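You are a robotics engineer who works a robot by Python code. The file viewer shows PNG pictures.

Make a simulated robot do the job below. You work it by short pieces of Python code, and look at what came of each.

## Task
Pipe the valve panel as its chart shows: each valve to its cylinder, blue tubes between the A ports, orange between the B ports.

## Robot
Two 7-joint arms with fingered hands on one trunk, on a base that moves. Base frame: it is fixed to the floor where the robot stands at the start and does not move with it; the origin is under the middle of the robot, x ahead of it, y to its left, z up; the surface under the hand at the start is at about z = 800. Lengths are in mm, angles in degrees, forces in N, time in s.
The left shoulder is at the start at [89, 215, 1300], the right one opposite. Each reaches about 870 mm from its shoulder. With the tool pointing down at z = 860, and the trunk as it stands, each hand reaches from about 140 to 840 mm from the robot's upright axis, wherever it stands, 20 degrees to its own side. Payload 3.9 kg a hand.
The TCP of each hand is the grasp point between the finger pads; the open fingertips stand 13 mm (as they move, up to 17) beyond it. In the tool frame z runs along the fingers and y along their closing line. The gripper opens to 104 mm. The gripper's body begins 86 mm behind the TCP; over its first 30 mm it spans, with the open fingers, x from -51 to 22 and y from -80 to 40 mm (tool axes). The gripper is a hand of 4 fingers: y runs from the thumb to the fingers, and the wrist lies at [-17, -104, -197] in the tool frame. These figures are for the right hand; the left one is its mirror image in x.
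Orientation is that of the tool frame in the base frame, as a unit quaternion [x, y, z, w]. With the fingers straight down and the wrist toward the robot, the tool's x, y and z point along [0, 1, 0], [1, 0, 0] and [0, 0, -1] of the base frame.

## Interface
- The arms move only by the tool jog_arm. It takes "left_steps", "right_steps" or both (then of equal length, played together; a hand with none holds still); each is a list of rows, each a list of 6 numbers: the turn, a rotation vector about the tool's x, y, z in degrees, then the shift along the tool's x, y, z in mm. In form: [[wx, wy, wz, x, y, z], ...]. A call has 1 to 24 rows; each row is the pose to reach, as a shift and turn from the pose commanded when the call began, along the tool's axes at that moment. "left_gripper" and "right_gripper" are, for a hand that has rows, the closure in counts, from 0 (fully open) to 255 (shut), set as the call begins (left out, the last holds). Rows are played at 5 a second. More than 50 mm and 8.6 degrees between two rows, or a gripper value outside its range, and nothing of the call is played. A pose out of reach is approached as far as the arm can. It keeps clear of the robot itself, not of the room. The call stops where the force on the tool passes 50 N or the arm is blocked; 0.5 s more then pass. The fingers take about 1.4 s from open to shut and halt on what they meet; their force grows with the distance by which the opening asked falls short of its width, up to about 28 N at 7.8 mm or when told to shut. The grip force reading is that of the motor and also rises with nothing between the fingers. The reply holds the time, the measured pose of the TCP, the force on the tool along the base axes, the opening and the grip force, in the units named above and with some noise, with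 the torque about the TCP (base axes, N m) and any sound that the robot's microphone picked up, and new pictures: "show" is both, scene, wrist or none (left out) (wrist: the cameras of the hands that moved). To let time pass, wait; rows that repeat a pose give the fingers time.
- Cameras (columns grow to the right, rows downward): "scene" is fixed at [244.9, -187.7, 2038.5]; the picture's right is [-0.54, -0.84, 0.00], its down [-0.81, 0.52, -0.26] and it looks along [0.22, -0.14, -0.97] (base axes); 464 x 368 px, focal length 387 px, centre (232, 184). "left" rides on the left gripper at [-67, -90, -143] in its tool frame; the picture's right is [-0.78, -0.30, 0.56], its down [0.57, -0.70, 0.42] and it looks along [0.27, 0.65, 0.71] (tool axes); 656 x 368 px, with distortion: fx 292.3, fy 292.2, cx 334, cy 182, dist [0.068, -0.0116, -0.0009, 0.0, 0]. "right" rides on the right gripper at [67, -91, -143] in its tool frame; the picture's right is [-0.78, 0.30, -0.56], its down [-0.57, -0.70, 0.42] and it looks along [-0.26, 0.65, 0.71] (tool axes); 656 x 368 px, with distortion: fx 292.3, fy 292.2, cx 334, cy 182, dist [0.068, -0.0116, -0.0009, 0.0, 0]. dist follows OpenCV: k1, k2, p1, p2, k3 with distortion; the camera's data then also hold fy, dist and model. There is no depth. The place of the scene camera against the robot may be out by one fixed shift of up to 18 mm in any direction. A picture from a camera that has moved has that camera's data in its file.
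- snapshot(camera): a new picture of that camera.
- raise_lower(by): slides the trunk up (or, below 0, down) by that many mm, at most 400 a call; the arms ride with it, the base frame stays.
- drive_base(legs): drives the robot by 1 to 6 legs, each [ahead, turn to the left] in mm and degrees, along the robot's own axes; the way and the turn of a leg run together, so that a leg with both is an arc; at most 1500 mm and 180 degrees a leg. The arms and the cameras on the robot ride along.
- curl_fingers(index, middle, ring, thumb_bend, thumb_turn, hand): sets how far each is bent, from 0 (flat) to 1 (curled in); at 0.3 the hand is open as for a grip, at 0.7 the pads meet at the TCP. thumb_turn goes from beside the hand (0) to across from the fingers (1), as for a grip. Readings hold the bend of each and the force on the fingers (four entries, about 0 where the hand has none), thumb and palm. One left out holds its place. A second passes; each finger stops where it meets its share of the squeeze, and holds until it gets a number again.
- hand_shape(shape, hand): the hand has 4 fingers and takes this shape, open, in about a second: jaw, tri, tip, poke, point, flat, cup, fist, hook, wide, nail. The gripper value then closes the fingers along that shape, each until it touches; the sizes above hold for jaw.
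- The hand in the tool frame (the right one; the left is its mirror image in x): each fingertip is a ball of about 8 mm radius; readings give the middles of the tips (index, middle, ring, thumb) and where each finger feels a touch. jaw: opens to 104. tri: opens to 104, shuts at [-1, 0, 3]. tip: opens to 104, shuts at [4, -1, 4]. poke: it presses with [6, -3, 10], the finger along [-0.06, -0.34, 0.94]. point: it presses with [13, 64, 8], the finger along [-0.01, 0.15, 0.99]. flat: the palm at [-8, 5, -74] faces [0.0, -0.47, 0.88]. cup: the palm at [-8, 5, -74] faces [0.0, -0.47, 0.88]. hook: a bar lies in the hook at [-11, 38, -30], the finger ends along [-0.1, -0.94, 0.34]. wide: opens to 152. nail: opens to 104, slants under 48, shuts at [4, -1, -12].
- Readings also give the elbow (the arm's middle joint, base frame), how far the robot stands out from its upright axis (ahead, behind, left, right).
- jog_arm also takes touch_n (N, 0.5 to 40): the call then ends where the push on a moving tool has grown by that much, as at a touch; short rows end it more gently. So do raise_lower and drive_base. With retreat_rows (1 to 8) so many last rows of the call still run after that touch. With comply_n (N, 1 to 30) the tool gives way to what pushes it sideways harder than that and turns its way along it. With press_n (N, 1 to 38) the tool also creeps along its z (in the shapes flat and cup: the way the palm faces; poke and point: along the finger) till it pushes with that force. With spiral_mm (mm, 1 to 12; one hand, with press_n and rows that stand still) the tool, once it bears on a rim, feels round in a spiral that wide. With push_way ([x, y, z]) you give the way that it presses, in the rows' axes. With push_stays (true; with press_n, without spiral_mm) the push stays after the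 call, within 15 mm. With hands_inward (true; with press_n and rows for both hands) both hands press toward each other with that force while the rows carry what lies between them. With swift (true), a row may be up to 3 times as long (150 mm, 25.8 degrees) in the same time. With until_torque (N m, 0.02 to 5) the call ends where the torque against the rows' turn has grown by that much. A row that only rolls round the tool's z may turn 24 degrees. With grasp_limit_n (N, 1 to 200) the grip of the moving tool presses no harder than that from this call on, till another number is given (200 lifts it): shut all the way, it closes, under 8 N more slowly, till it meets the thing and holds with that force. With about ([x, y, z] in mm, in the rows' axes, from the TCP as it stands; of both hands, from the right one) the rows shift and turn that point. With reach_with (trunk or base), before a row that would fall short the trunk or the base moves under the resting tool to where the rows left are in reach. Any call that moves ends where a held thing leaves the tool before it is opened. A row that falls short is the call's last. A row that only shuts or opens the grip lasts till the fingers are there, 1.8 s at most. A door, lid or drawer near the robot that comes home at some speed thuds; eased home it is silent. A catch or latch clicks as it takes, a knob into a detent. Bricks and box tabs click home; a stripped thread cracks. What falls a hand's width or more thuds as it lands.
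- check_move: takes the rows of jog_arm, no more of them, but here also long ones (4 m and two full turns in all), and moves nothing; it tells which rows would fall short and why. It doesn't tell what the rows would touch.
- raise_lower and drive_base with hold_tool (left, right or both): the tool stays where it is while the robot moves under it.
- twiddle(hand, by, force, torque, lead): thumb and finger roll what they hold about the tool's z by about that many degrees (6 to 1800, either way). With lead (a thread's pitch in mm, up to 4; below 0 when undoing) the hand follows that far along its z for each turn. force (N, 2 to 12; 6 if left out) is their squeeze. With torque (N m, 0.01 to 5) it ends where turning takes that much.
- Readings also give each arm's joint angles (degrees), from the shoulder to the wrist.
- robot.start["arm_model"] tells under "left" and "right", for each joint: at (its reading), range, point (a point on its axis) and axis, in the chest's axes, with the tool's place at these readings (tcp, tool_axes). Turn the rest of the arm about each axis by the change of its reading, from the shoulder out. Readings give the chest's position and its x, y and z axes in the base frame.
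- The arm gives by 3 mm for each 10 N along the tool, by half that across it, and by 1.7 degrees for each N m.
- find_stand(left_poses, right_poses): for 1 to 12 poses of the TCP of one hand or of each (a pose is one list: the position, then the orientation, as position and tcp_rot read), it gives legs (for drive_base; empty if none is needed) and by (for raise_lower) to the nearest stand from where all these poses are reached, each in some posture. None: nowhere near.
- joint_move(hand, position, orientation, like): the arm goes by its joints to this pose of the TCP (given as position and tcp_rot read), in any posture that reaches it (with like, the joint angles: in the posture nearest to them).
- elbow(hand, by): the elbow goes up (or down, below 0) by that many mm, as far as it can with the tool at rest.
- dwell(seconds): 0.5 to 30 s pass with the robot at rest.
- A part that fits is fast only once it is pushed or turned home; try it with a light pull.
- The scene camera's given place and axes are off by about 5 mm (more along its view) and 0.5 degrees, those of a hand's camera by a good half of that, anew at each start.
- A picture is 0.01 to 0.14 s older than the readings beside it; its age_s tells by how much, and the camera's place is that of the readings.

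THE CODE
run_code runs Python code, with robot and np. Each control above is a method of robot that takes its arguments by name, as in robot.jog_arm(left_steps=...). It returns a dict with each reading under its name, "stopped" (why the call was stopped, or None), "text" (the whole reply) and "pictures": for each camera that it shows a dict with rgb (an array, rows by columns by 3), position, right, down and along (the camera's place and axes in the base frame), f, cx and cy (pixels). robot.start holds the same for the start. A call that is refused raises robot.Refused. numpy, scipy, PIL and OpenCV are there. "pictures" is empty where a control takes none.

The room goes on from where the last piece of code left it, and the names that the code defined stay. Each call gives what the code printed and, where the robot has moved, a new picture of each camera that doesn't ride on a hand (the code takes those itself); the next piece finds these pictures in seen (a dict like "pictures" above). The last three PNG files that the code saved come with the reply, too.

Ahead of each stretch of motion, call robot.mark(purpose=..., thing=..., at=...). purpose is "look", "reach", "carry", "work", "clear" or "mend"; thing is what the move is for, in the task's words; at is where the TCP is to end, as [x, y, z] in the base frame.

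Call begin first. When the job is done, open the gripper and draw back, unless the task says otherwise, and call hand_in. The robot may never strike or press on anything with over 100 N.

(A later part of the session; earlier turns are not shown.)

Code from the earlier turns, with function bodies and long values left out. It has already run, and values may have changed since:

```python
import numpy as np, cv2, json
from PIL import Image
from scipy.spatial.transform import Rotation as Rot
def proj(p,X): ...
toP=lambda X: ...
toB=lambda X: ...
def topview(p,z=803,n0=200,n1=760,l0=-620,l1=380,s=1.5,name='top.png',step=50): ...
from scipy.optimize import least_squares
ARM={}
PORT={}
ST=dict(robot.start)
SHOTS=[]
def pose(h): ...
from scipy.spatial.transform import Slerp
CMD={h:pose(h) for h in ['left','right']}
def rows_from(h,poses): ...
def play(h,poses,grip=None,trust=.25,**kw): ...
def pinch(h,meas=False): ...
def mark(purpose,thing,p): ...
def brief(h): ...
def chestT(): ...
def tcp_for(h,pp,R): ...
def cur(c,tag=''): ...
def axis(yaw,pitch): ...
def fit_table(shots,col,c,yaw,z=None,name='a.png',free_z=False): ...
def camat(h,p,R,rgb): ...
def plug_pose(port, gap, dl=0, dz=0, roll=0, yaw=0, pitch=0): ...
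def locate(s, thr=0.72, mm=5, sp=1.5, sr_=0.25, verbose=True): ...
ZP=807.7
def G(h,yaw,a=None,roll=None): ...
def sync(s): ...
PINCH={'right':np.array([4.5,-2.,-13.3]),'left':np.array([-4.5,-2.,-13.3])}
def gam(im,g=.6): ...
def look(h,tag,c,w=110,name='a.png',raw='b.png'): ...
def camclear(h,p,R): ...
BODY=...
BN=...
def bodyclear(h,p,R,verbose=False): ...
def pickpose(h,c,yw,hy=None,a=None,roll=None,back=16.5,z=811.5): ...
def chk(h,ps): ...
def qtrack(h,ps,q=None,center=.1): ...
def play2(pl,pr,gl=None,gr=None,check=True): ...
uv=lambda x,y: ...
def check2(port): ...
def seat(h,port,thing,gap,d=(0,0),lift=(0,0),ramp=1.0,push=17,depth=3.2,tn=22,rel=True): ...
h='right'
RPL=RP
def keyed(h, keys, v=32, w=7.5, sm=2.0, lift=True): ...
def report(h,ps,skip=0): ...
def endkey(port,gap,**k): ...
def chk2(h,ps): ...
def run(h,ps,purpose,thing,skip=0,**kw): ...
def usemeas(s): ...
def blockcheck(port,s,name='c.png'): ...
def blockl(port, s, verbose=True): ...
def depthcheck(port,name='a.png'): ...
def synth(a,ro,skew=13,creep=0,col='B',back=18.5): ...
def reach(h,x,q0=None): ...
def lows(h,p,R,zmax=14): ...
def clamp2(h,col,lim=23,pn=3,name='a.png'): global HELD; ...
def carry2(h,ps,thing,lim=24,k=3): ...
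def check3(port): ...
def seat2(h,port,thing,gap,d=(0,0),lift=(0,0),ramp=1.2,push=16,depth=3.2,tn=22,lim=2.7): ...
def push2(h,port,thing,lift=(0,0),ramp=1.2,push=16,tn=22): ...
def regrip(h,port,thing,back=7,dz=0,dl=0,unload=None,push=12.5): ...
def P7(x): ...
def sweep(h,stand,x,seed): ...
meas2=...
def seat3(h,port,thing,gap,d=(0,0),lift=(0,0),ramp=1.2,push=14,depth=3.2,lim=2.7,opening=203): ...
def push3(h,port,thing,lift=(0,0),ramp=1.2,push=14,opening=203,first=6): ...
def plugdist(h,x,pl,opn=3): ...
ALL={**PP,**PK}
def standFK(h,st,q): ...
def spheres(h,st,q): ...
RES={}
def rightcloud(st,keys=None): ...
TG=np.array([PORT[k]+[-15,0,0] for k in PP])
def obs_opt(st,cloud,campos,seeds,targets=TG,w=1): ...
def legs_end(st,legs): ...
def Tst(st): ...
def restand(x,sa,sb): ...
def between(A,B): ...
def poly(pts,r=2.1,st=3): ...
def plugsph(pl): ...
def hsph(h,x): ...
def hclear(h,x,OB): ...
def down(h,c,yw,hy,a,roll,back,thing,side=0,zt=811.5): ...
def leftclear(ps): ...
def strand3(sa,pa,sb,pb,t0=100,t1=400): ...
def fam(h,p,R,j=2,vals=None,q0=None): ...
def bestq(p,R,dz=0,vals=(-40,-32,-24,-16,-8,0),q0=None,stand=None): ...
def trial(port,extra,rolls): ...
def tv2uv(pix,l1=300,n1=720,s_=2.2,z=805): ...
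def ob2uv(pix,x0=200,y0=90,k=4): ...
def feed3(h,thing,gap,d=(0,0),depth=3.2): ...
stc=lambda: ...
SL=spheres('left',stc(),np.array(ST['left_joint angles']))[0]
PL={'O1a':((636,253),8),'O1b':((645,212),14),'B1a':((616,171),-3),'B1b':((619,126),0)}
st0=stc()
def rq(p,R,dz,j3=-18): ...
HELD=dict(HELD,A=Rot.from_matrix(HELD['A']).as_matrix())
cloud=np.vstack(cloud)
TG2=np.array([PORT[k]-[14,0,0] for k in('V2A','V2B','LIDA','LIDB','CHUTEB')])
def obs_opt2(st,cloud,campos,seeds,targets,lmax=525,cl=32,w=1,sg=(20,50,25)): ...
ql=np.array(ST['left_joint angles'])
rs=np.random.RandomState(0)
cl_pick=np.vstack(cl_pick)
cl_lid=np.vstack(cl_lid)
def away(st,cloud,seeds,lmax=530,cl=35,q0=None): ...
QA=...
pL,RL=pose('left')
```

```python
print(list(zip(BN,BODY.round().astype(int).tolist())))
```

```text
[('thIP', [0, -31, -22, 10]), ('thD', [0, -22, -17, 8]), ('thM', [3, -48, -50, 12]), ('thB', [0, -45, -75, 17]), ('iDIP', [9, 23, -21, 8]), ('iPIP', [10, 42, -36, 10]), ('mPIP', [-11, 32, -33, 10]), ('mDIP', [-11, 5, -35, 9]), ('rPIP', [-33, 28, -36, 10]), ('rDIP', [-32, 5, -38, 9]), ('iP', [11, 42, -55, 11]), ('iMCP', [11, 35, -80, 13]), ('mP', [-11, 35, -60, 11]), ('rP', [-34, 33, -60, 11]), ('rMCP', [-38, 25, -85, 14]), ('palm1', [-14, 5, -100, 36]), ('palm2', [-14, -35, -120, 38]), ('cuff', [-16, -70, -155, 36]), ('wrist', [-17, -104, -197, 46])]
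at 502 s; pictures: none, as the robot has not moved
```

```python
sv=[x for x in SHOTS if x['cam']=='right' and x.get('tag')=='hov'] if 'tag' in SHOTS[-1] else None
print(SHOTS[-1].keys())
cand=[x for x in SHOTS if x['cam']=='right' and 'pk' in x and np.linalg.norm(x['true'][0]+x['true'][1]@PINCH['right']-[473,54,842])<6]
s5=cand[-1]; s5['pc']=s5['pk']; PF={}
for k,(c_,y_) in PL.items():
    PF[k]=fit_table([s5],k[0],np.array(c_),y_,name=None); print(k,PF[k])
Image.fromarray(gam(topview(s5['pk'],z=804,l0=90,l1=290,n0=470,n1=690,s=4,name=None,step=20),.7)).save('a.png')
```

```text
dict_keys(['cam', 'p', 'tag', 'pos', 'quat'])
Traceback (most recent call last):
  File "code327", line 4, in <module>
    cand=[x for x in SHOTS if x['cam']=='right' and 'pk' in x and np.linalg.norm(x['true'][0]+x['true'][1]@PINCH['right']-[473,54,842])<6]
                                                                                 ~^^^^^^^^
KeyError: 'true'
at 502 s; pictures: none, as the robot has not moved
```

```python
cand=[x for x in SHOTS if x['cam']=='right' and 'true' in x and np.linalg.norm(x['true'][0]+x['true'][1]@PINCH['right']-[473,54,842])<6]
s5=cand[-1]; s5['pc']=s5['pk']; PF={}
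for k,(c_,y_) in PL.items():
    PF[k]=fit_table([s5],k[0],np.array(c_),y_,name=None); print(k,PF[k])
Image.fromarray(gam(topview(s5['pk'],z=804,l0=90,l1=290,n0=470,n1=690,s=4,name=None,step=20),.7)).save('a.png')
```

```text
O1a (array([633. , 250.5, 807.7]), np.float64(10.876238323754569))
O1b (array([642.2, 207.8, 807.7]), np.float64(12.997530151081774))
B1a (array([613.9, 167.2, 807.7]), np.float64(-4.182227401954881))
B1b (array([616.2, 122.3, 807.7]), np.float64(0.1133753779690087))
at 502 s; pictures: a.png
```

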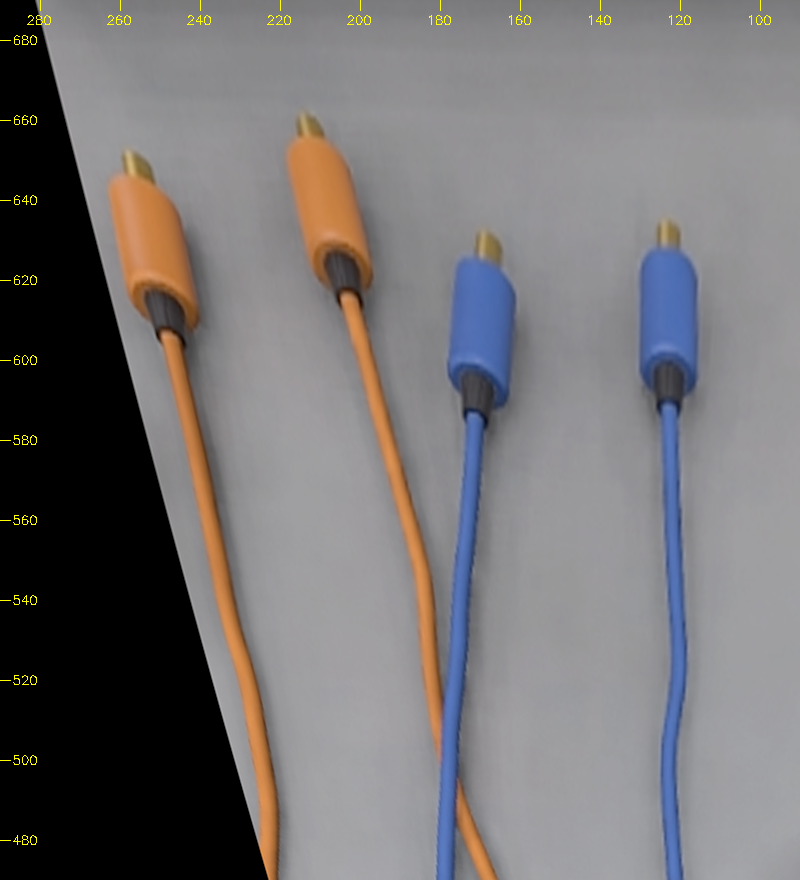

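```python
OBb=np.vstack([plugsph(PF['O1b']),poly([(609,200.5,806),(580,193,803),(550,184,803),(500,178,803)]),plugsph(PF['B1a']),poly([(581,170,807),(540,174,806),(500,178,807)])])
c,yw=PF['O1a']
for hy in(5,10,15,20):
    print(hy,[(ro,)+tuple((round(a,1) if not isinstance(a,str) else a) for a in hclear(h,pickpose(h,c,yw,hy,27,ro,17.5,z=810.3),OBb)) for ro in(-2,1,4)])
g=pinch(h); R0=CMD[h][1]; hy=14; Rg=G(h,hy,27,1); gp=np.r_[c[:2],ZP]-17.5*axis(yw,0)[:,0]
keys=[(g+[-14,0,16],R0),((590,-15,890),R0),((560,40,900),G(h,-5,27,14)),((575,160,885),G(h,8,27,5)),((gp[0],gp[1],842),Rg)]
pr=keyed(h,keys,v=26)
_,pa,Ra=spheres('left',st0[:3]+(st0[3]-40,),QA[0]); pa=pa+Ra@PINCH['left']+[-35,15,10]
CMD['left']=pose('left')
pl=keyed('left',[(pinch('left')+[-10,12,110],Slerp([0,1],Rot.from_matrix([RL,Ra]))(.5).as_matrix()),(pa,Ra)],v=32)
print(len(pr),len(pl))
def both(pl,pr,tail=[]):
    n=max(len(pl),len(pr)); pl=pl+[pl[-1]]*(n-len(pl)+len(tail)); pr=pr+[pr[-1]]*(n-len(pr))+tail
    st=stc(); QL_=qtrack('left',pl,center=0); QR_=qtrack('right',pr,center=0)
    SLs=[spheres('left',st,q[:7])[0] for q in QL_]
    print('between',[int(between(a,spheres('right',st,q[:7])[0])) for a,q in zip(SLs,QR_)],'lmax',int(max((S[:,1]+S[:,3]).max() for S in SLs)),'nmax',int(max((S[:,0]+S[:,3]).max() for S in SLs)))
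    print('body',[int(bodyclear('right',*x)) for x in pr],'cam',min(camclear('right',*x) for x in pr).round(),'q',QR_[-1].round(),QL_[-1].round())
    print(robot.check_move(left_steps=rows_from('left',pl),right_steps=rows_from('right',pr))['text'][:400])
both(pl,pr,[(tcp_for(h,(gp[0],gp[1],z),Rg),Rg) for z in(825,808)])
```

```text
5 [(-2, np.float64(2.0), 'i2'), (1, np.float64(1.4), 'i2'), (4, np.float64(1.0), 'i2')]
10 [(-2, np.float64(2.2), 'i2'), (1, np.float64(1.6), 'i2'), (4, np.float64(1.3), 'i2')]
15 [(-2, np.float64(2.6), 'i2'), (1, np.float64(2.0), 'i2'), (4, np.float64(1.7), 'i2')]
20 [(-2, np.float64(2.3), 'rPIP'), (1, np.float64(1.0), 'rPIP'), (4, np.float64(-0.1), 'rPIP')]
17 10
between [94, 87, 77, 68, 66, 69, 68, 71, 69, 59, 53, 53, 62, 66, 75, 84, 87, 104, 121] lmax 504 nmax 604
body [7, 19, 35, 47, 53, 53, 53, 53, 53, 53, 53, 53, 53, 53, 53, 53, 53, 53, 53] cam 18.0 q [ 34.  -3. -35.  31. -22. -79. 164.   0.] [ 49.  11. -34.  62. -83.  68. -50.   0.]
every row is in reach
left fingertips at the last pose, as now bent (base frame): [[634.0, 35.0, 1163.0], [612.0, 67.0, 1182.0], [593.0, 72.0, 1190.0], [635.0, 43.0, 1199.0]]
right fingertips at the last pose, as now bent (base frame): [[664.0, 23.0, 808.0], [633.0, 48.0, 829.0], [612.0, 52.0, 828.0], [659.0, 63.0, 806.0]]
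at 502 s; pictures: scene
```

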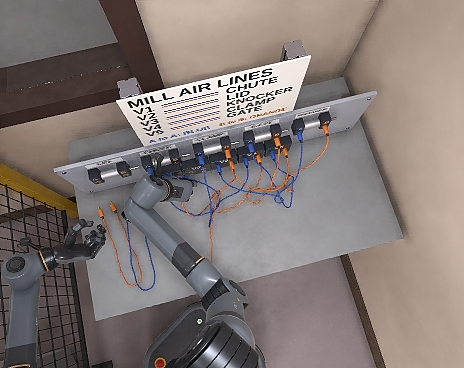

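```python
thing='orange tube from V2 B to LID B'
mark('reach',thing,pr[-1][0]); r=play2(pl,pr,gr=199,check=False); brief(h); brief('left')
s=look(h,'hov',c,w=90,name='c.png'); sync(s); c,yw=fit_table([s],'O',c,yw); print(c,yw)
```

```text
left off 1.2 right off 1.3 None
right t 506.1 pinch [617.1 247.3 841.5] cmd [616.1 247.2 841.9] F [-0.2 -1.1  0.2] w 23.1 gf 0.0 ff [0.1, 0.0, 0.0, 0.1, 0.1, 0.0] q [ 29  -1 -32  44 -25 -86 158] el [ 299.   54. 1110.] chest z 1350.1
   tips [9.0, 17.2, -11.7] [0.0, -19.5, -13.4] stopped: None {'stops so far': 1} {}
left t 506.1 pinch [ 590.7  234.5 1180.3] cmd [ 591.2  234.  1180.9] F [ 0.  -0.1  0.1] w 19.4 gf 0.0 ff [0.0, 0.1, 0.0, 0.0, 0.0, 0.0] q [ 50  13 -37  62 -80  66 -51] el [ 154.  457. 1185.] chest z 1350.1
   tips [-10.0, 17.3, -12.4] [1.2, -19.2, -13.3] stopped: None {'stops so far': 1} {}
locate [0. 0. 0. 0. 0. 0.] {}
[633.41 246.26 807.7 ] 13.374465316044859
at 506 s; pictures: scene, b.png, c.png, a.png
```

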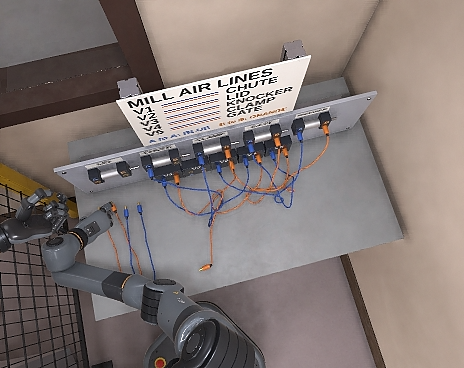

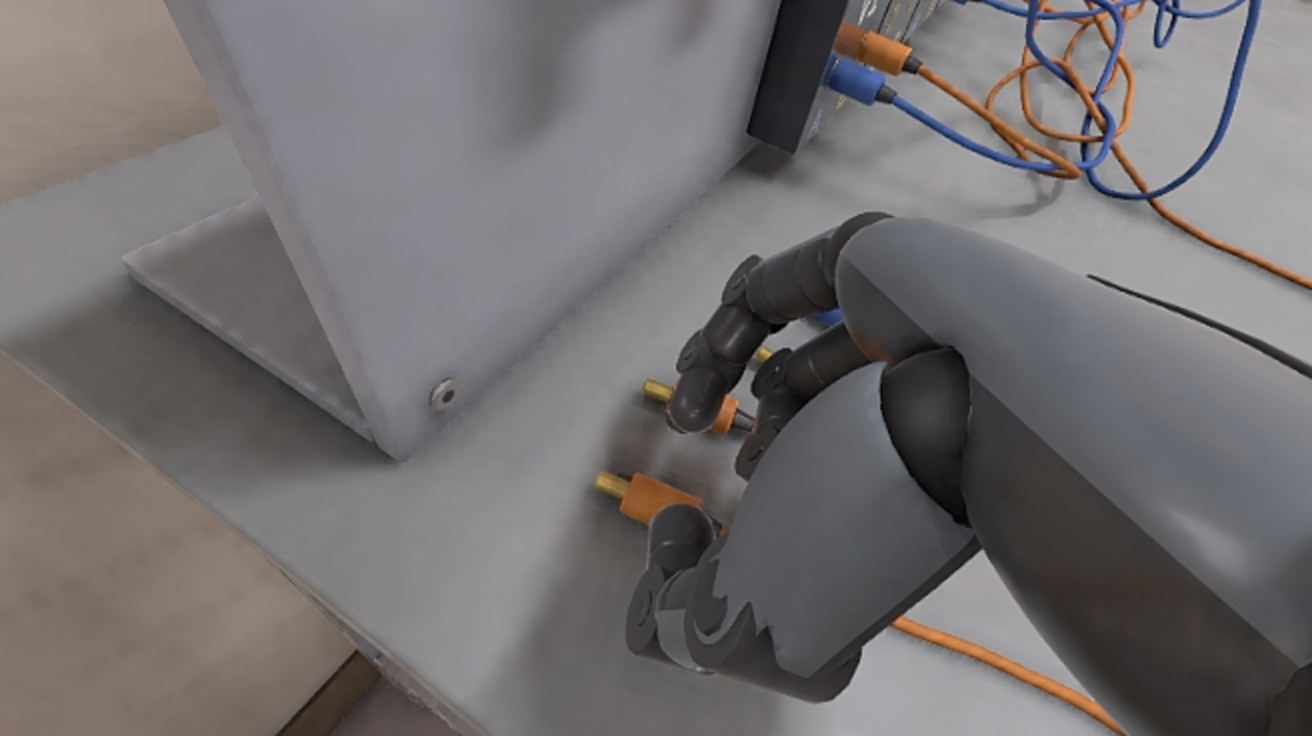

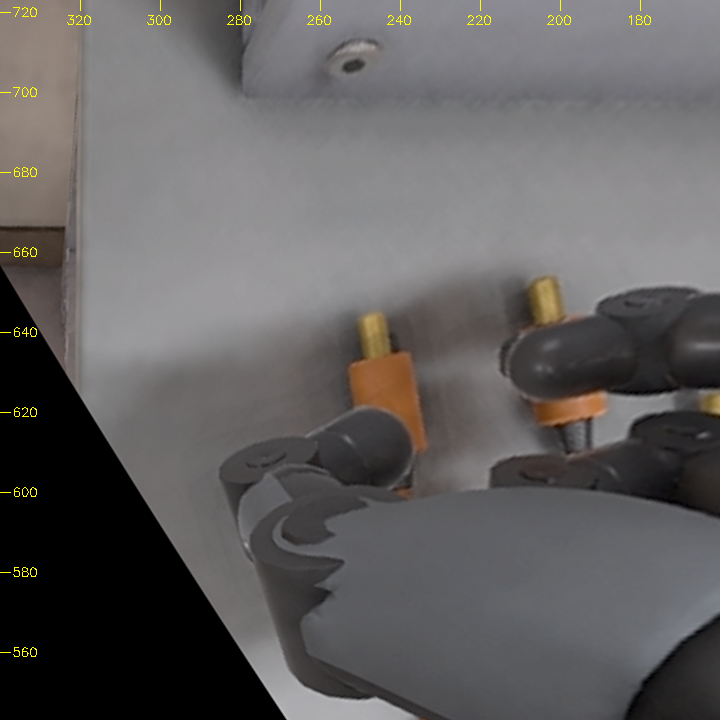

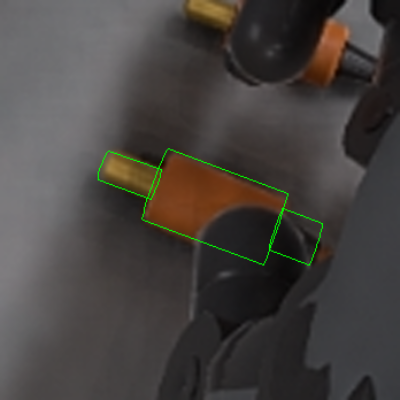

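```python
yw=10.5
if down(h,c,yw,13,27,1.5,18,thing,side=.5):
    s=cur(h,'dn'); locate(s); s['pc']=s['pk']; c1,y1=fit_table([s],'O',c,yw); pt,Rt=s['true']; print(c1,y1,'pinch in plug axes',axis(y1,0).T@(pt+Rt@PINCH[h]-c1))
    Image.fromarray(cv2.resize(gam(s['p']['rgb'][130:330,220:440]),None,fx=5,fy=5,interpolation=cv2.INTER_CUBIC)).save('c.png')
```

```text
STOP/short: stopped in row 4 (right hand): the force on the tool changed by as much as was asked; the commanded pose now lies on the row's line, as far along as the tool got [-1.4  0.4  1.4]
right t 508.9 pinch [614.3 243.8 810.5] cmd [614.3 243.8 810.5] F [0.2 0.1 1.5] w 23.1 gf 0.0 ff [0.0, 0.1, 0.0, 0.1, 1.1, 0.0] q [ 33  -1 -39  35 -17 -82 164] el [ 309.   65. 1114.] chest z 1350.2
   tips [9.0, 17.2, -11.7] [1.4, -19.6, -12.3] stopped: stopped in row 4 (right hand): the force on the tool changed by as much as was asked; the commanded pose now lies on the row's line, as far along as the tool got {'stops so far': 1, 'stopped in row 4 (right hand)': "the force on the tool changed by as much as was asked; the commanded pose now lies on the row's line, as far along as the tool got"} {'right_touch': [None, None, None, [-4.8, -19.1, -6.4]]}
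locate [0. 0. 0. 0. 0. 0.] {}
[631.83 246.33 807.7 ] 10.594062751776928 pinch in plug axes [-17.67   0.73   2.76]
at 509 s; pictures: scene, a.png, c.png
```

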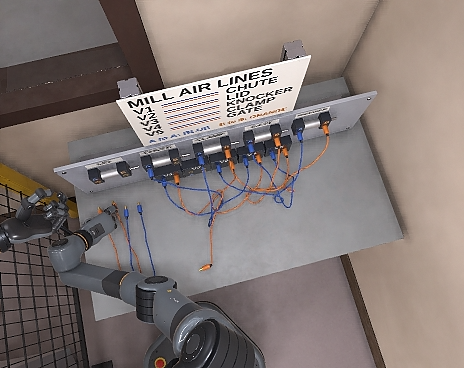

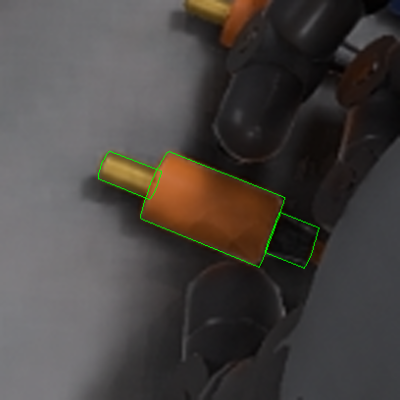

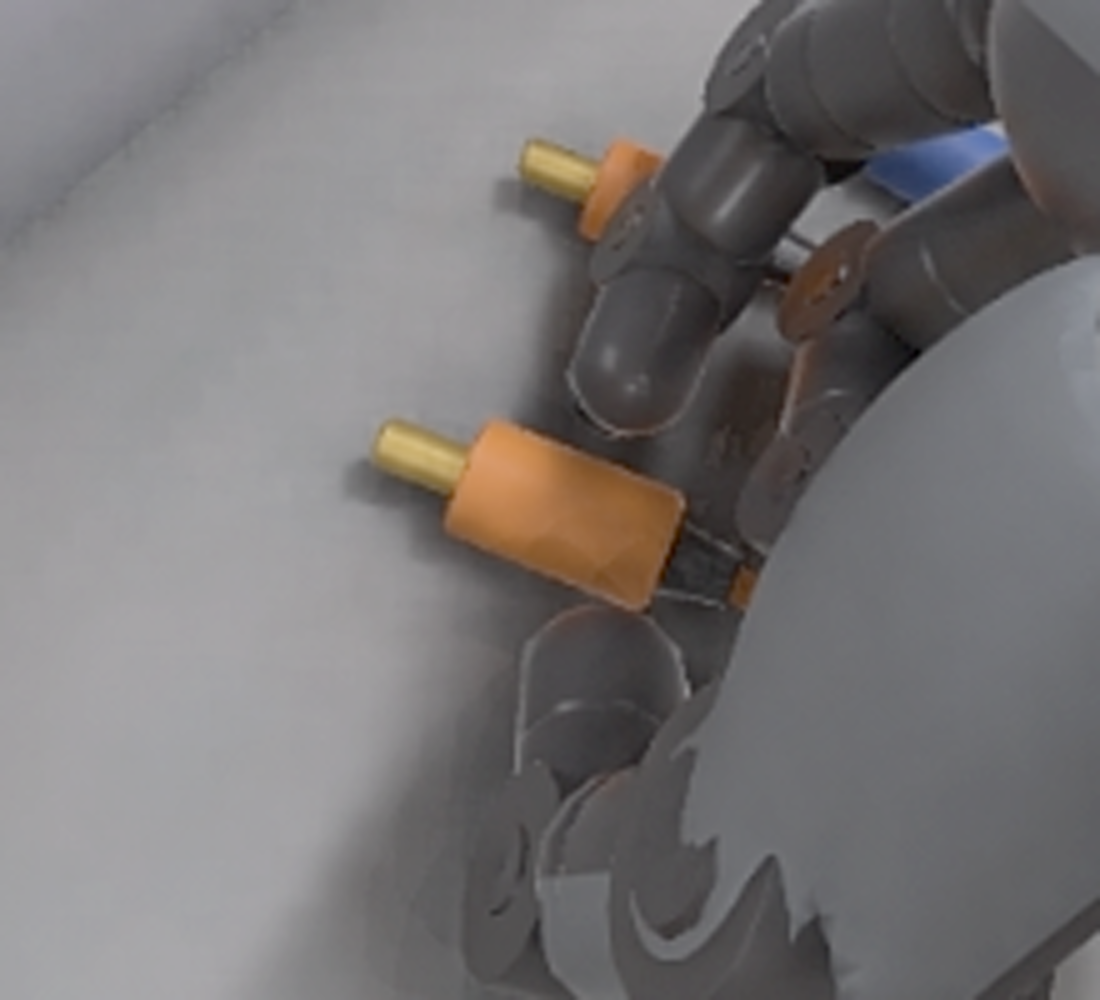

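```python
s=clamp2(h,'O',pn=3.5,lim=24)
port='V2B'; g=pinch(h); R0=CMD[h][1]; A=R0@HELD['A']; y0=np.degrees(np.arctan2(A[1,0],A[0,0])); print(y0)
for ro in (0,4,8,12):
    p,R=plug_pose(port,-11,roll=ro,pitch=0,yaw=0); print(ro,end=' '); bodyclear(h,p,R,True)
sc=cur('scene','survey'); Image.fromarray(gam(topview(sc['p'],z=805,l0=-300,l1=300,n0=280,n1=720,s=2.2,name=None,step=50),.8)).save('c.png')
sl_=cur('left','up'); Image.fromarray(cv2.resize(gam(sl_['p']['rgb'])[::-1,::-1],None,fx=2,fy=2,interpolation=cv2.INTER_CUBIC)).save('b.png')
```

```text
right t 510.8 pinch [614.2 243.5 810.1] cmd [614.2 243.5 810.1] F [ 0.7 -0.1  4. ] w 8.1 gf 23.8 ff [17.7, 0.0, 0.1, 0.1, 20.0, 0.0] q [ 33  -1 -39  35 -17 -81 164] el [ 309.   65. 1114.] chest z 1350.2
   tips [8.1, 8.7, -12.8] [-0.6, -13.6, -14.0] stopped: None {'stops so far': 1} {'right_touch': [[4.6, 4.1, -8.7], None, None, [2.0, -9.9, -10.1]]}
locate [0. 0. 0. 0. 0. 0.] {}
held: pinch z 810.1 d [ 0.88 -0.18  0.45] pinch in plug axes [-16.88  -0.71   2.36] touch [[-15.9, -7.0, -1.9], [-16.2, 7.3, -1.4]]
23.591972312611478
0 plugs iPIP 8 | panel thIP 9 | bench rPIP 52 | cam-plugs 46 cam-panel -2 wrist [ 568.    3. 1018.]
4 plugs iPIP 5 | panel thIP 9 | bench rPIP 51 | cam-plugs 59 cam-panel -3 wrist [ 568.   -9. 1025.]
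8 plugs iPIP 2 | panel thIP 9 | bench rPIP 49 | cam-plugs 61 cam-panel -4 wrist [ 568.  -20. 1032.]
12 plugs iPIP -1 | panel thIP 9 | bench rPIP 47 | cam-plugs 55 cam-panel 1 wrist [ 568.  -33. 1038.]
at 511 s; pictures: scene, a.png, c.png, b.png
```

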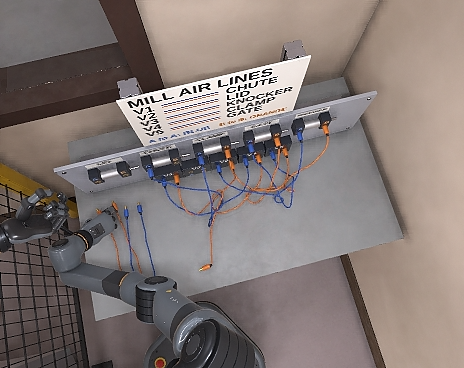

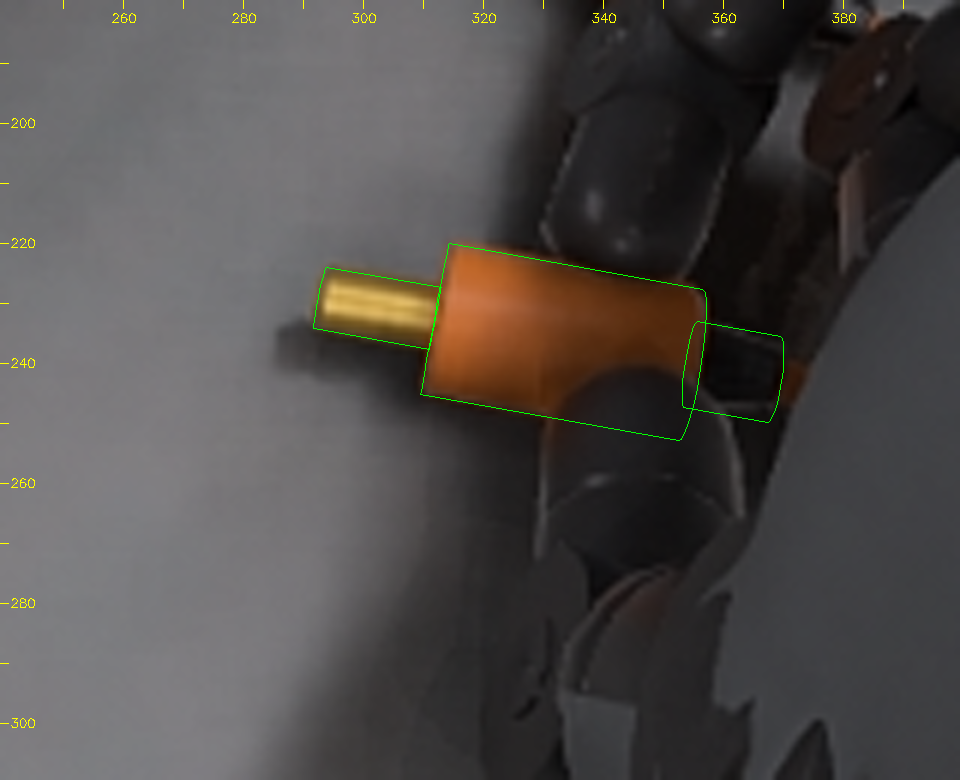

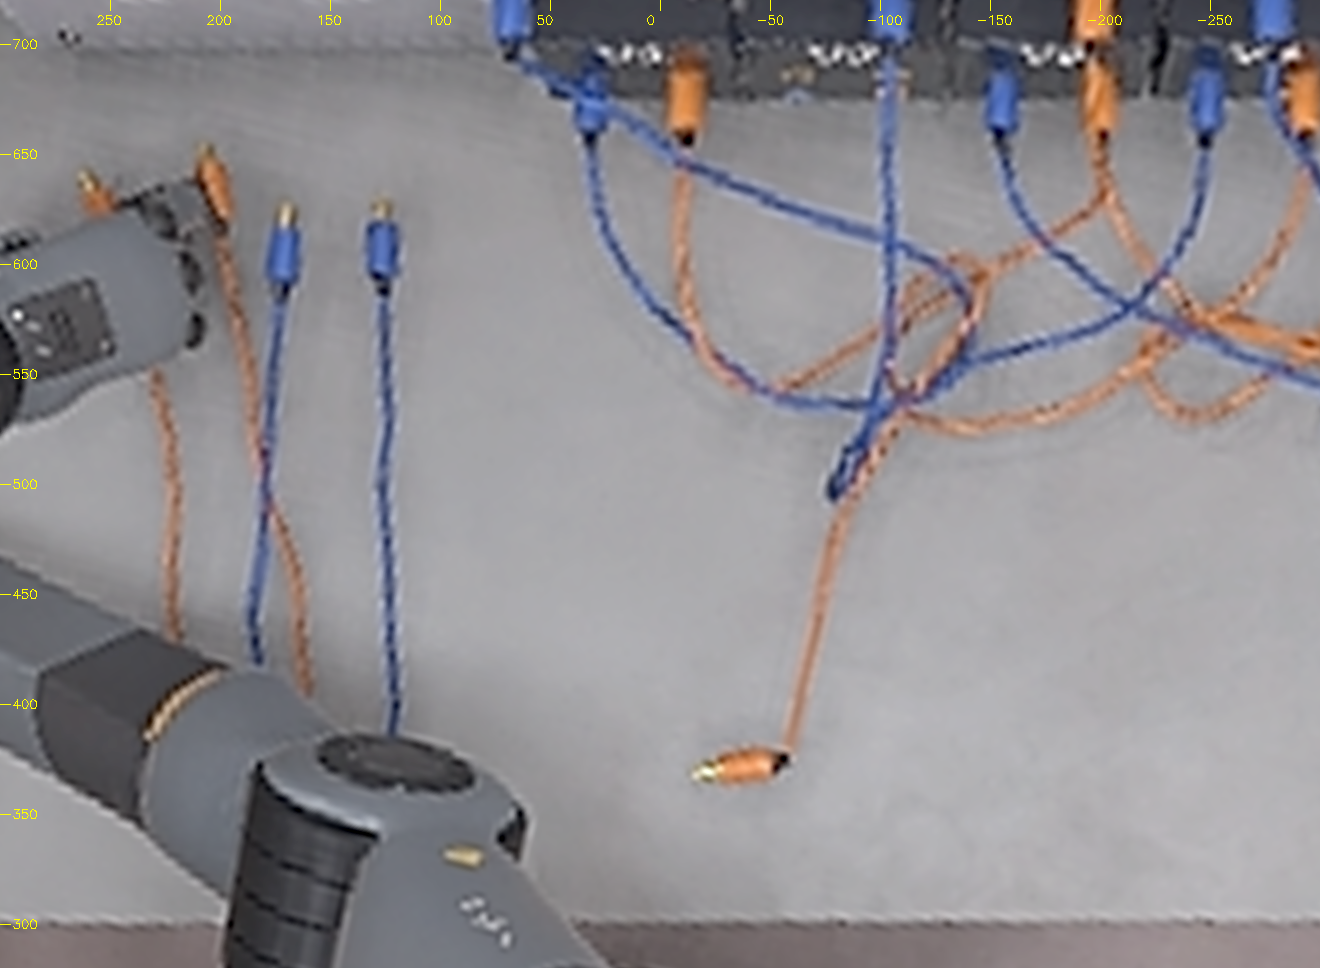

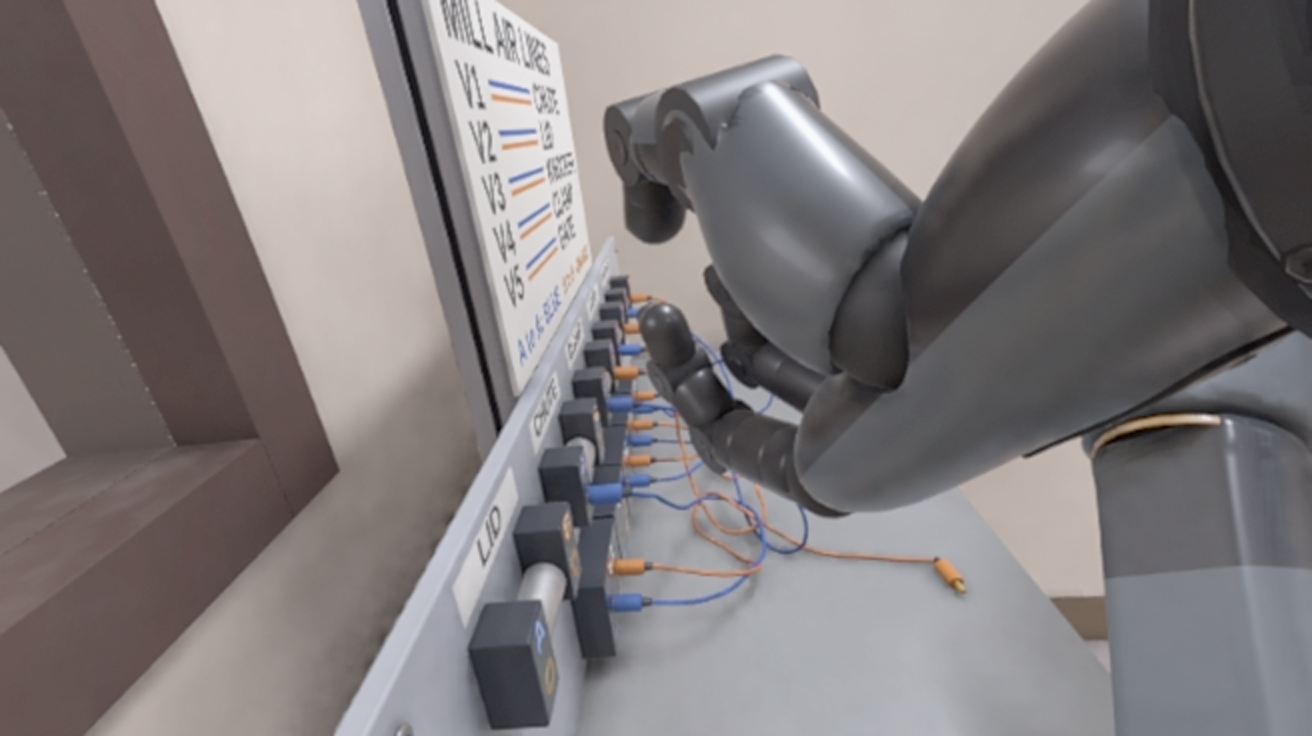

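```python
locate(sl_,thr=.7)
Image.fromarray(cv2.resize(gam(sl_['p']['rgb'])[::-1,::-1][190:320,285:435],None,fx=8,fy=8,interpolation=cv2.INTER_CUBIC)).save('b.png')
sh=[x for x in SHOTS if x['cam']=='right' and x['tag']=='hov'][-1]
Image.fromarray(cv2.resize(gam(sh['p']['rgb'])[0:130,440:656],None,fx=6,fy=6,interpolation=cv2.INTER_CUBIC)).save('a.png')
scs=[cur('scene','s') for i in range(4)]; pa_=dict(scs[0]['p'],rgb=np.mean([x['p']['rgb'] for x in scs],0).astype(np.uint8))
Image.fromarray(gam(topview(pa_,z=850,l0=-240,l1=60,n0=440,n1=680,s=4,name=None,step=20),.8)).save('c.png')
```

```text
locate [-0.12 -1.24  1.95 -0.26 -0.06 -0.12] {'LIDA': (0.87, [-0.1, 0.1]), 'LIDB': (0.86, [0.1, -0.2])}
at 511 s; pictures: b.png, a.png, c.png
```

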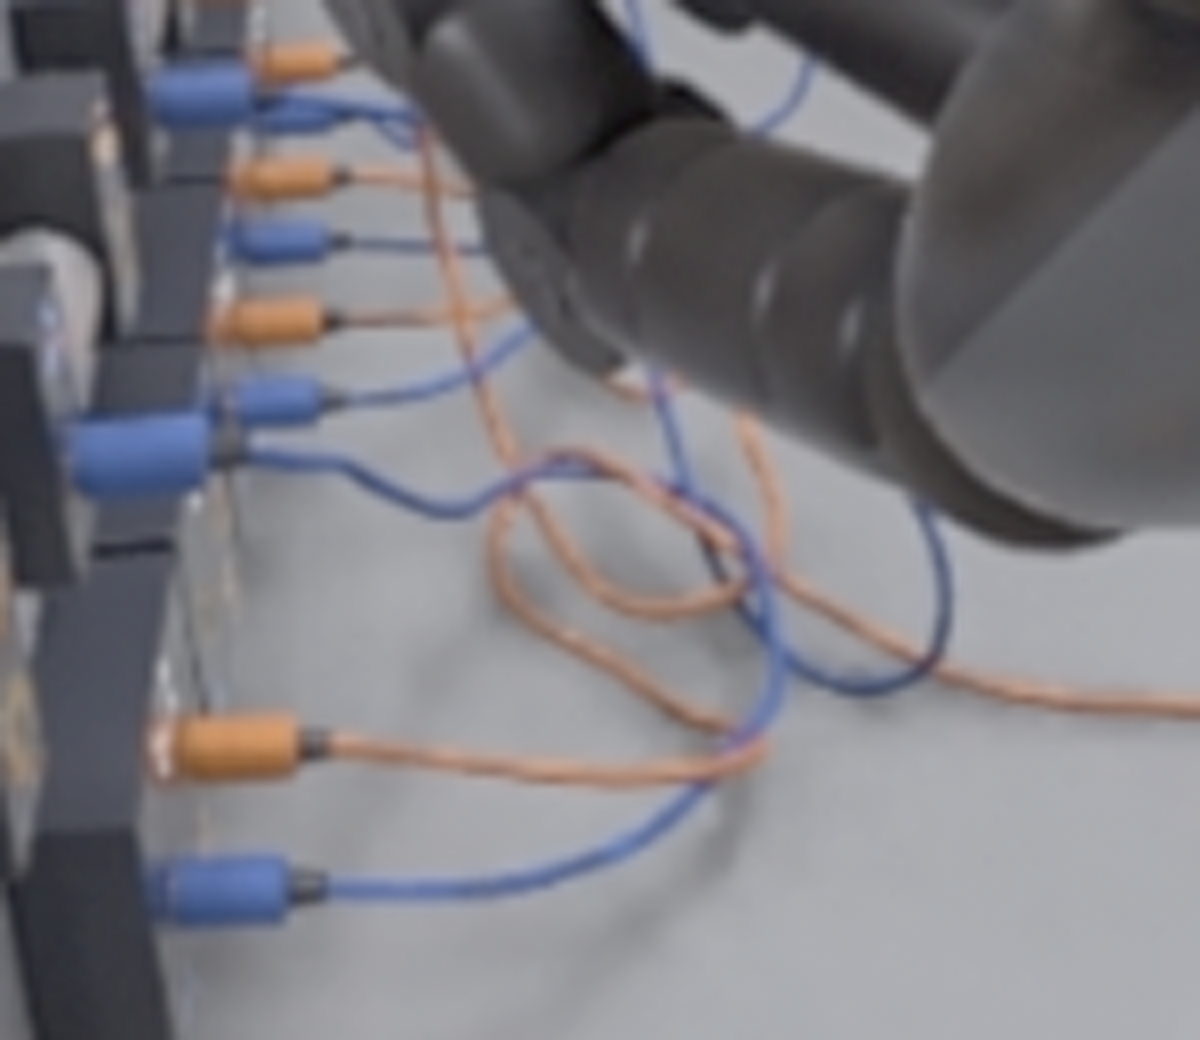

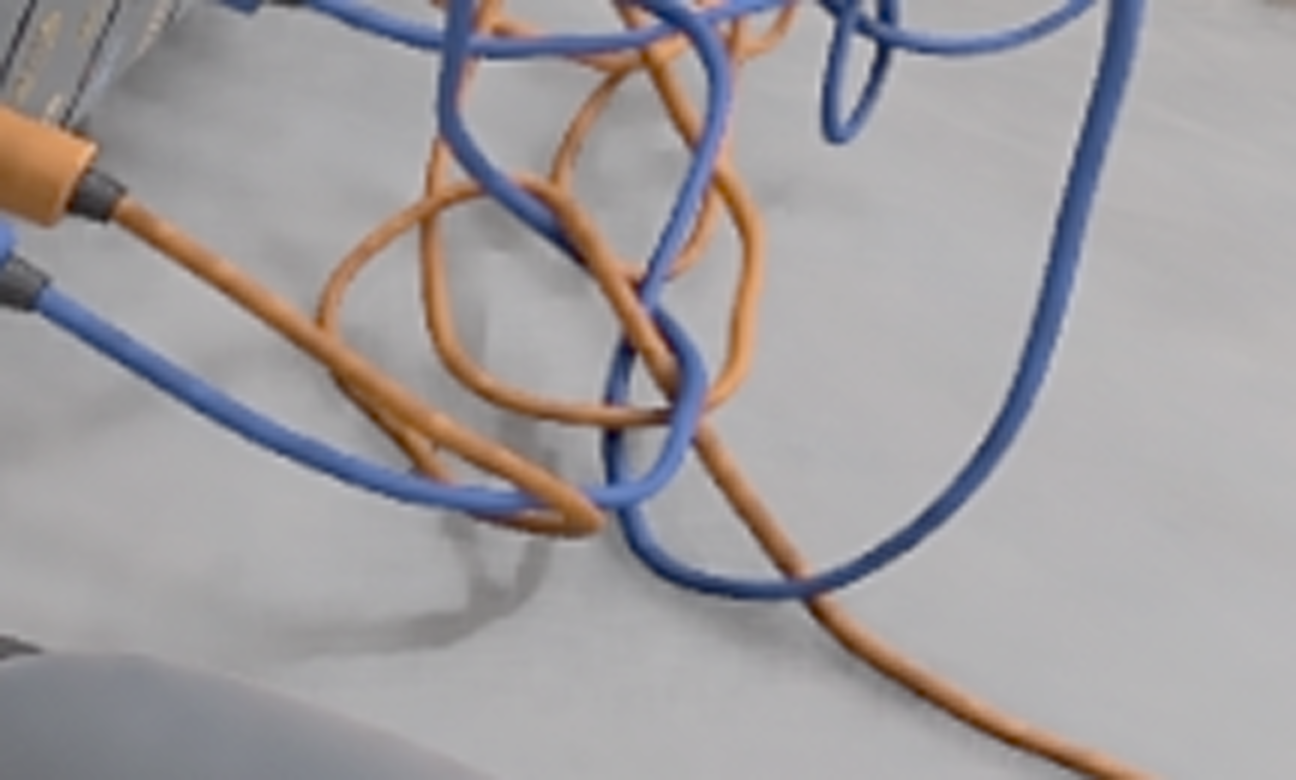

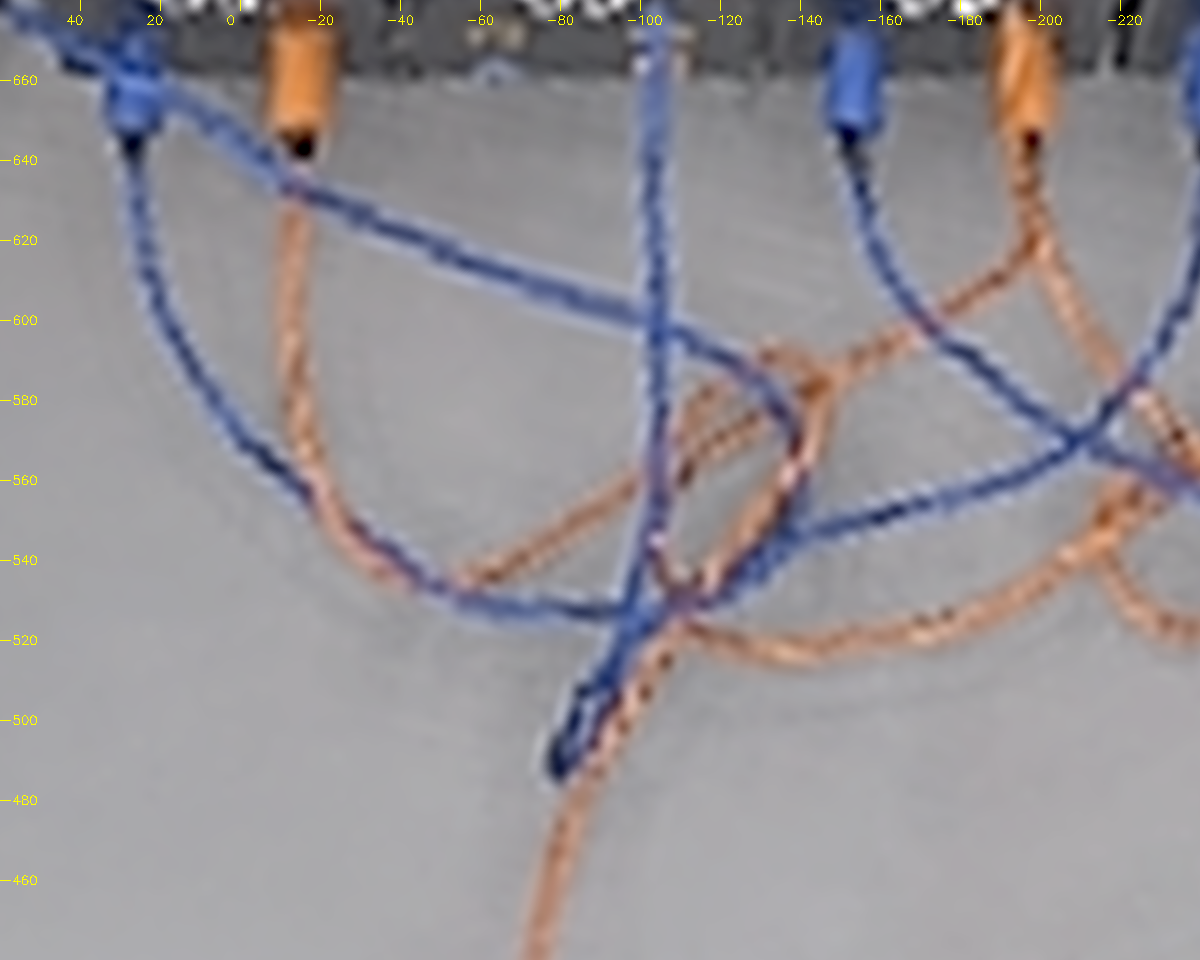

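```python
ro=3
keys=[(g+[-2,0,22],R0),((585,215,890),RPL(20,0,0)),((560,130,935),RPL(10,0,2)),((555,20,935),RPL(3,0,ro)),((562,-65,920),RPL(0,0,ro)),((596,-100,900),RPL(0,0,ro)),((617,-111,874),RPL(0,-1,ro)),endkey(port,15,dz=0,roll=ro,yaw=-1,pitch=-1)]
ps=keyed(h,keys,v=30,w=8); print(len(ps))
pObs=pL+RL@PINCH['left']+[10,-40,0]
pl=keyed('left',[((578,215,1070),Slerp([0,1],Rot.from_matrix([RL,Ra]))(.5).as_matrix()),(pObs,RL)],v=30); print(len(pl))
pl_=[CMD['left']]*(len(ps)-len(pl))+pl
both(pl_,ps)
```

```text
19
10
between [110, 91, 67, 48, 35, 24, 16, 22, 42, 54, 62, 70, 85, 98, 104, 105, 102, 97, 96] lmax 510 nmax 604
body [53, 53, 53, 53, 53, 53, 53, 53, 53, 53, 53, 53, 53, 53, 53, 53, 40, 21, 16] cam 14.0 q [ -4.  24. -10.  86. -14. -92. 152.   0.] [ 41.  -2. -40.  32. -74.  67. -69.   0.]
every row is in reach
left fingertips at the last pose, as now bent (base frame): [[580.0, -8.0, 953.0], [564.0, 26.0, 976.0], [548.0, 32.0, 989.0], [592.0, 3.0, 987.0]]
right fingertips at the last pose, as now bent (base frame): [[558.0, -311.0, 858.0], [532.0, -285.0, 891.0], [516.0, -272.0, 889.0], [563.0, -287.0, 858.0]]
at 511 s; pictures: scene
```

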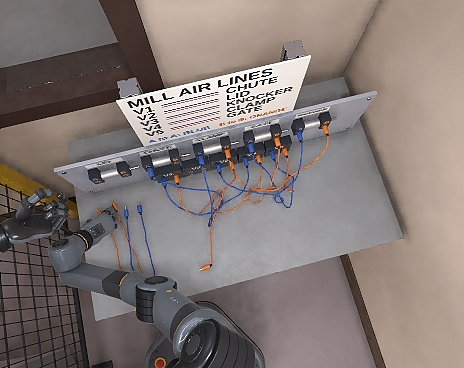

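```python
keys[1]=((585,208,872),RPL(20,0,0)); keys[2]=((560,120,905),RPL(10,0,2)); keys[3]=((555,15,928),RPL(3,0,ro))
ps=keyed(h,keys,v=29,w=8); pl_=[CMD['left']]*(len(ps)-len(pl))+pl
both(pl_,ps)
mark('carry',thing,ps[-1][0]); r=play(h,ps[:3],grip=255,grasp_limit_n=24,trust=0); brief(h)
if not r['stopped'] and sum(t is not None for t in ST.get(h+'_touch',[]))>=2:
    r=play2(pl_[3:],ps[3:],check=False); CMD[h]=CMD[h] if r['stopped'] else ps[-1]; brief(h)
    if not r['stopped']: s,so=meas2(port)
sc=cur('scene','survey'); Image.fromarray(gam(topview(sc['p'],z=805,l0=-300,l1=300,n0=280,n1=720,s=2.2,name=None,step=50),.8)).save('c.png')
```

```text
between [110, 94, 75, 62, 54, 47, 45, 49, 62, 68, 71, 76, 90, 101, 106, 106, 102, 97, 96] lmax 510 nmax 604
body [53, 53, 53, 53, 53, 53, 53, 53, 53, 53, 53, 53, 53, 53, 53, 53, 38, 21, 16] cam 14.0 q [ -4.  25. -10.  86. -14. -92. 152.   0.] [ 41.  -2. -40.  32. -74.  67. -69.   0.]
every row is in reach
left fingertips at the last pose, as now bent (base frame): [[580.0, -8.0, 953.0], [564.0, 26.0, 976.0], [548.0, 32.0, 989.0], [592.0, 3.0, 987.0]]
right fingertips at the last pose, as now bent (base frame): [[558.0, -311.0, 858.0], [532.0, -285.0, 891.0], [516.0, -272.0, 889.0], [563.0, -287.0, 858.0]]
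right t 512.1 pinch [597.7 223.1 852.5] cmd [597.1 223.3 853.8] F [-0.6 -0.4 -1. ] w 6.8 gf 10.8 ff [11.1, 0.0, 0.1, 0.0, 12.0, 0.0] q [ 23   4 -36  58 -22 -93 159] el [ 292.   16. 1093.] chest z 1349.7
   tips [8.1, 8.7, -12.8] [-0.6, -13.6, -14.0] stopped: None {'stops so far': 1} {'right_touch': [[5.9, 3.7, -9.7], None, None, [2.5, -8.8, -11.7]]}
left off 1.7 right off 1.5 None
right t 515.9 pinch [ 625.  -110.8  859.6] cmd [ 624.2 -111.   860.8] F [-0.1  0.6 -0.5] w 3.4 gf 11.2 ff [10.8, 0.0, 0.0, 0.0, 11.9, 0.1] q [ -4  16  -2  84 -23 -89 145] el [ 226. -125. 1067.] chest z 1349.3
   tips [8.4, 8.3, -10.7] [-1.7, -14.0, -12.8] stopped: None {'stops so far': 1} {'right_touch': [[3.8, 2.5, -6.7], None, None, [2.2, -7.8, -8.8]]}
locate [-0.12  0.   -0.95 -0.    0.02  0.1 ] {'V2A': (0.78, [-0.2, 0.1]), 'V2B': (0.8, [0.3, -0.1])}
obs [ 0.25 -0.43  2.26  0.11 -0.12  0.06] 2
slip [0.29 1.18 0.73] -1.5 -0.3 | yaw -2.4 pitch -1.3 tip-port [-14.37   1.33  -0.78]
at 516 s; pictures: scene, a.png, b.png, c.png
```

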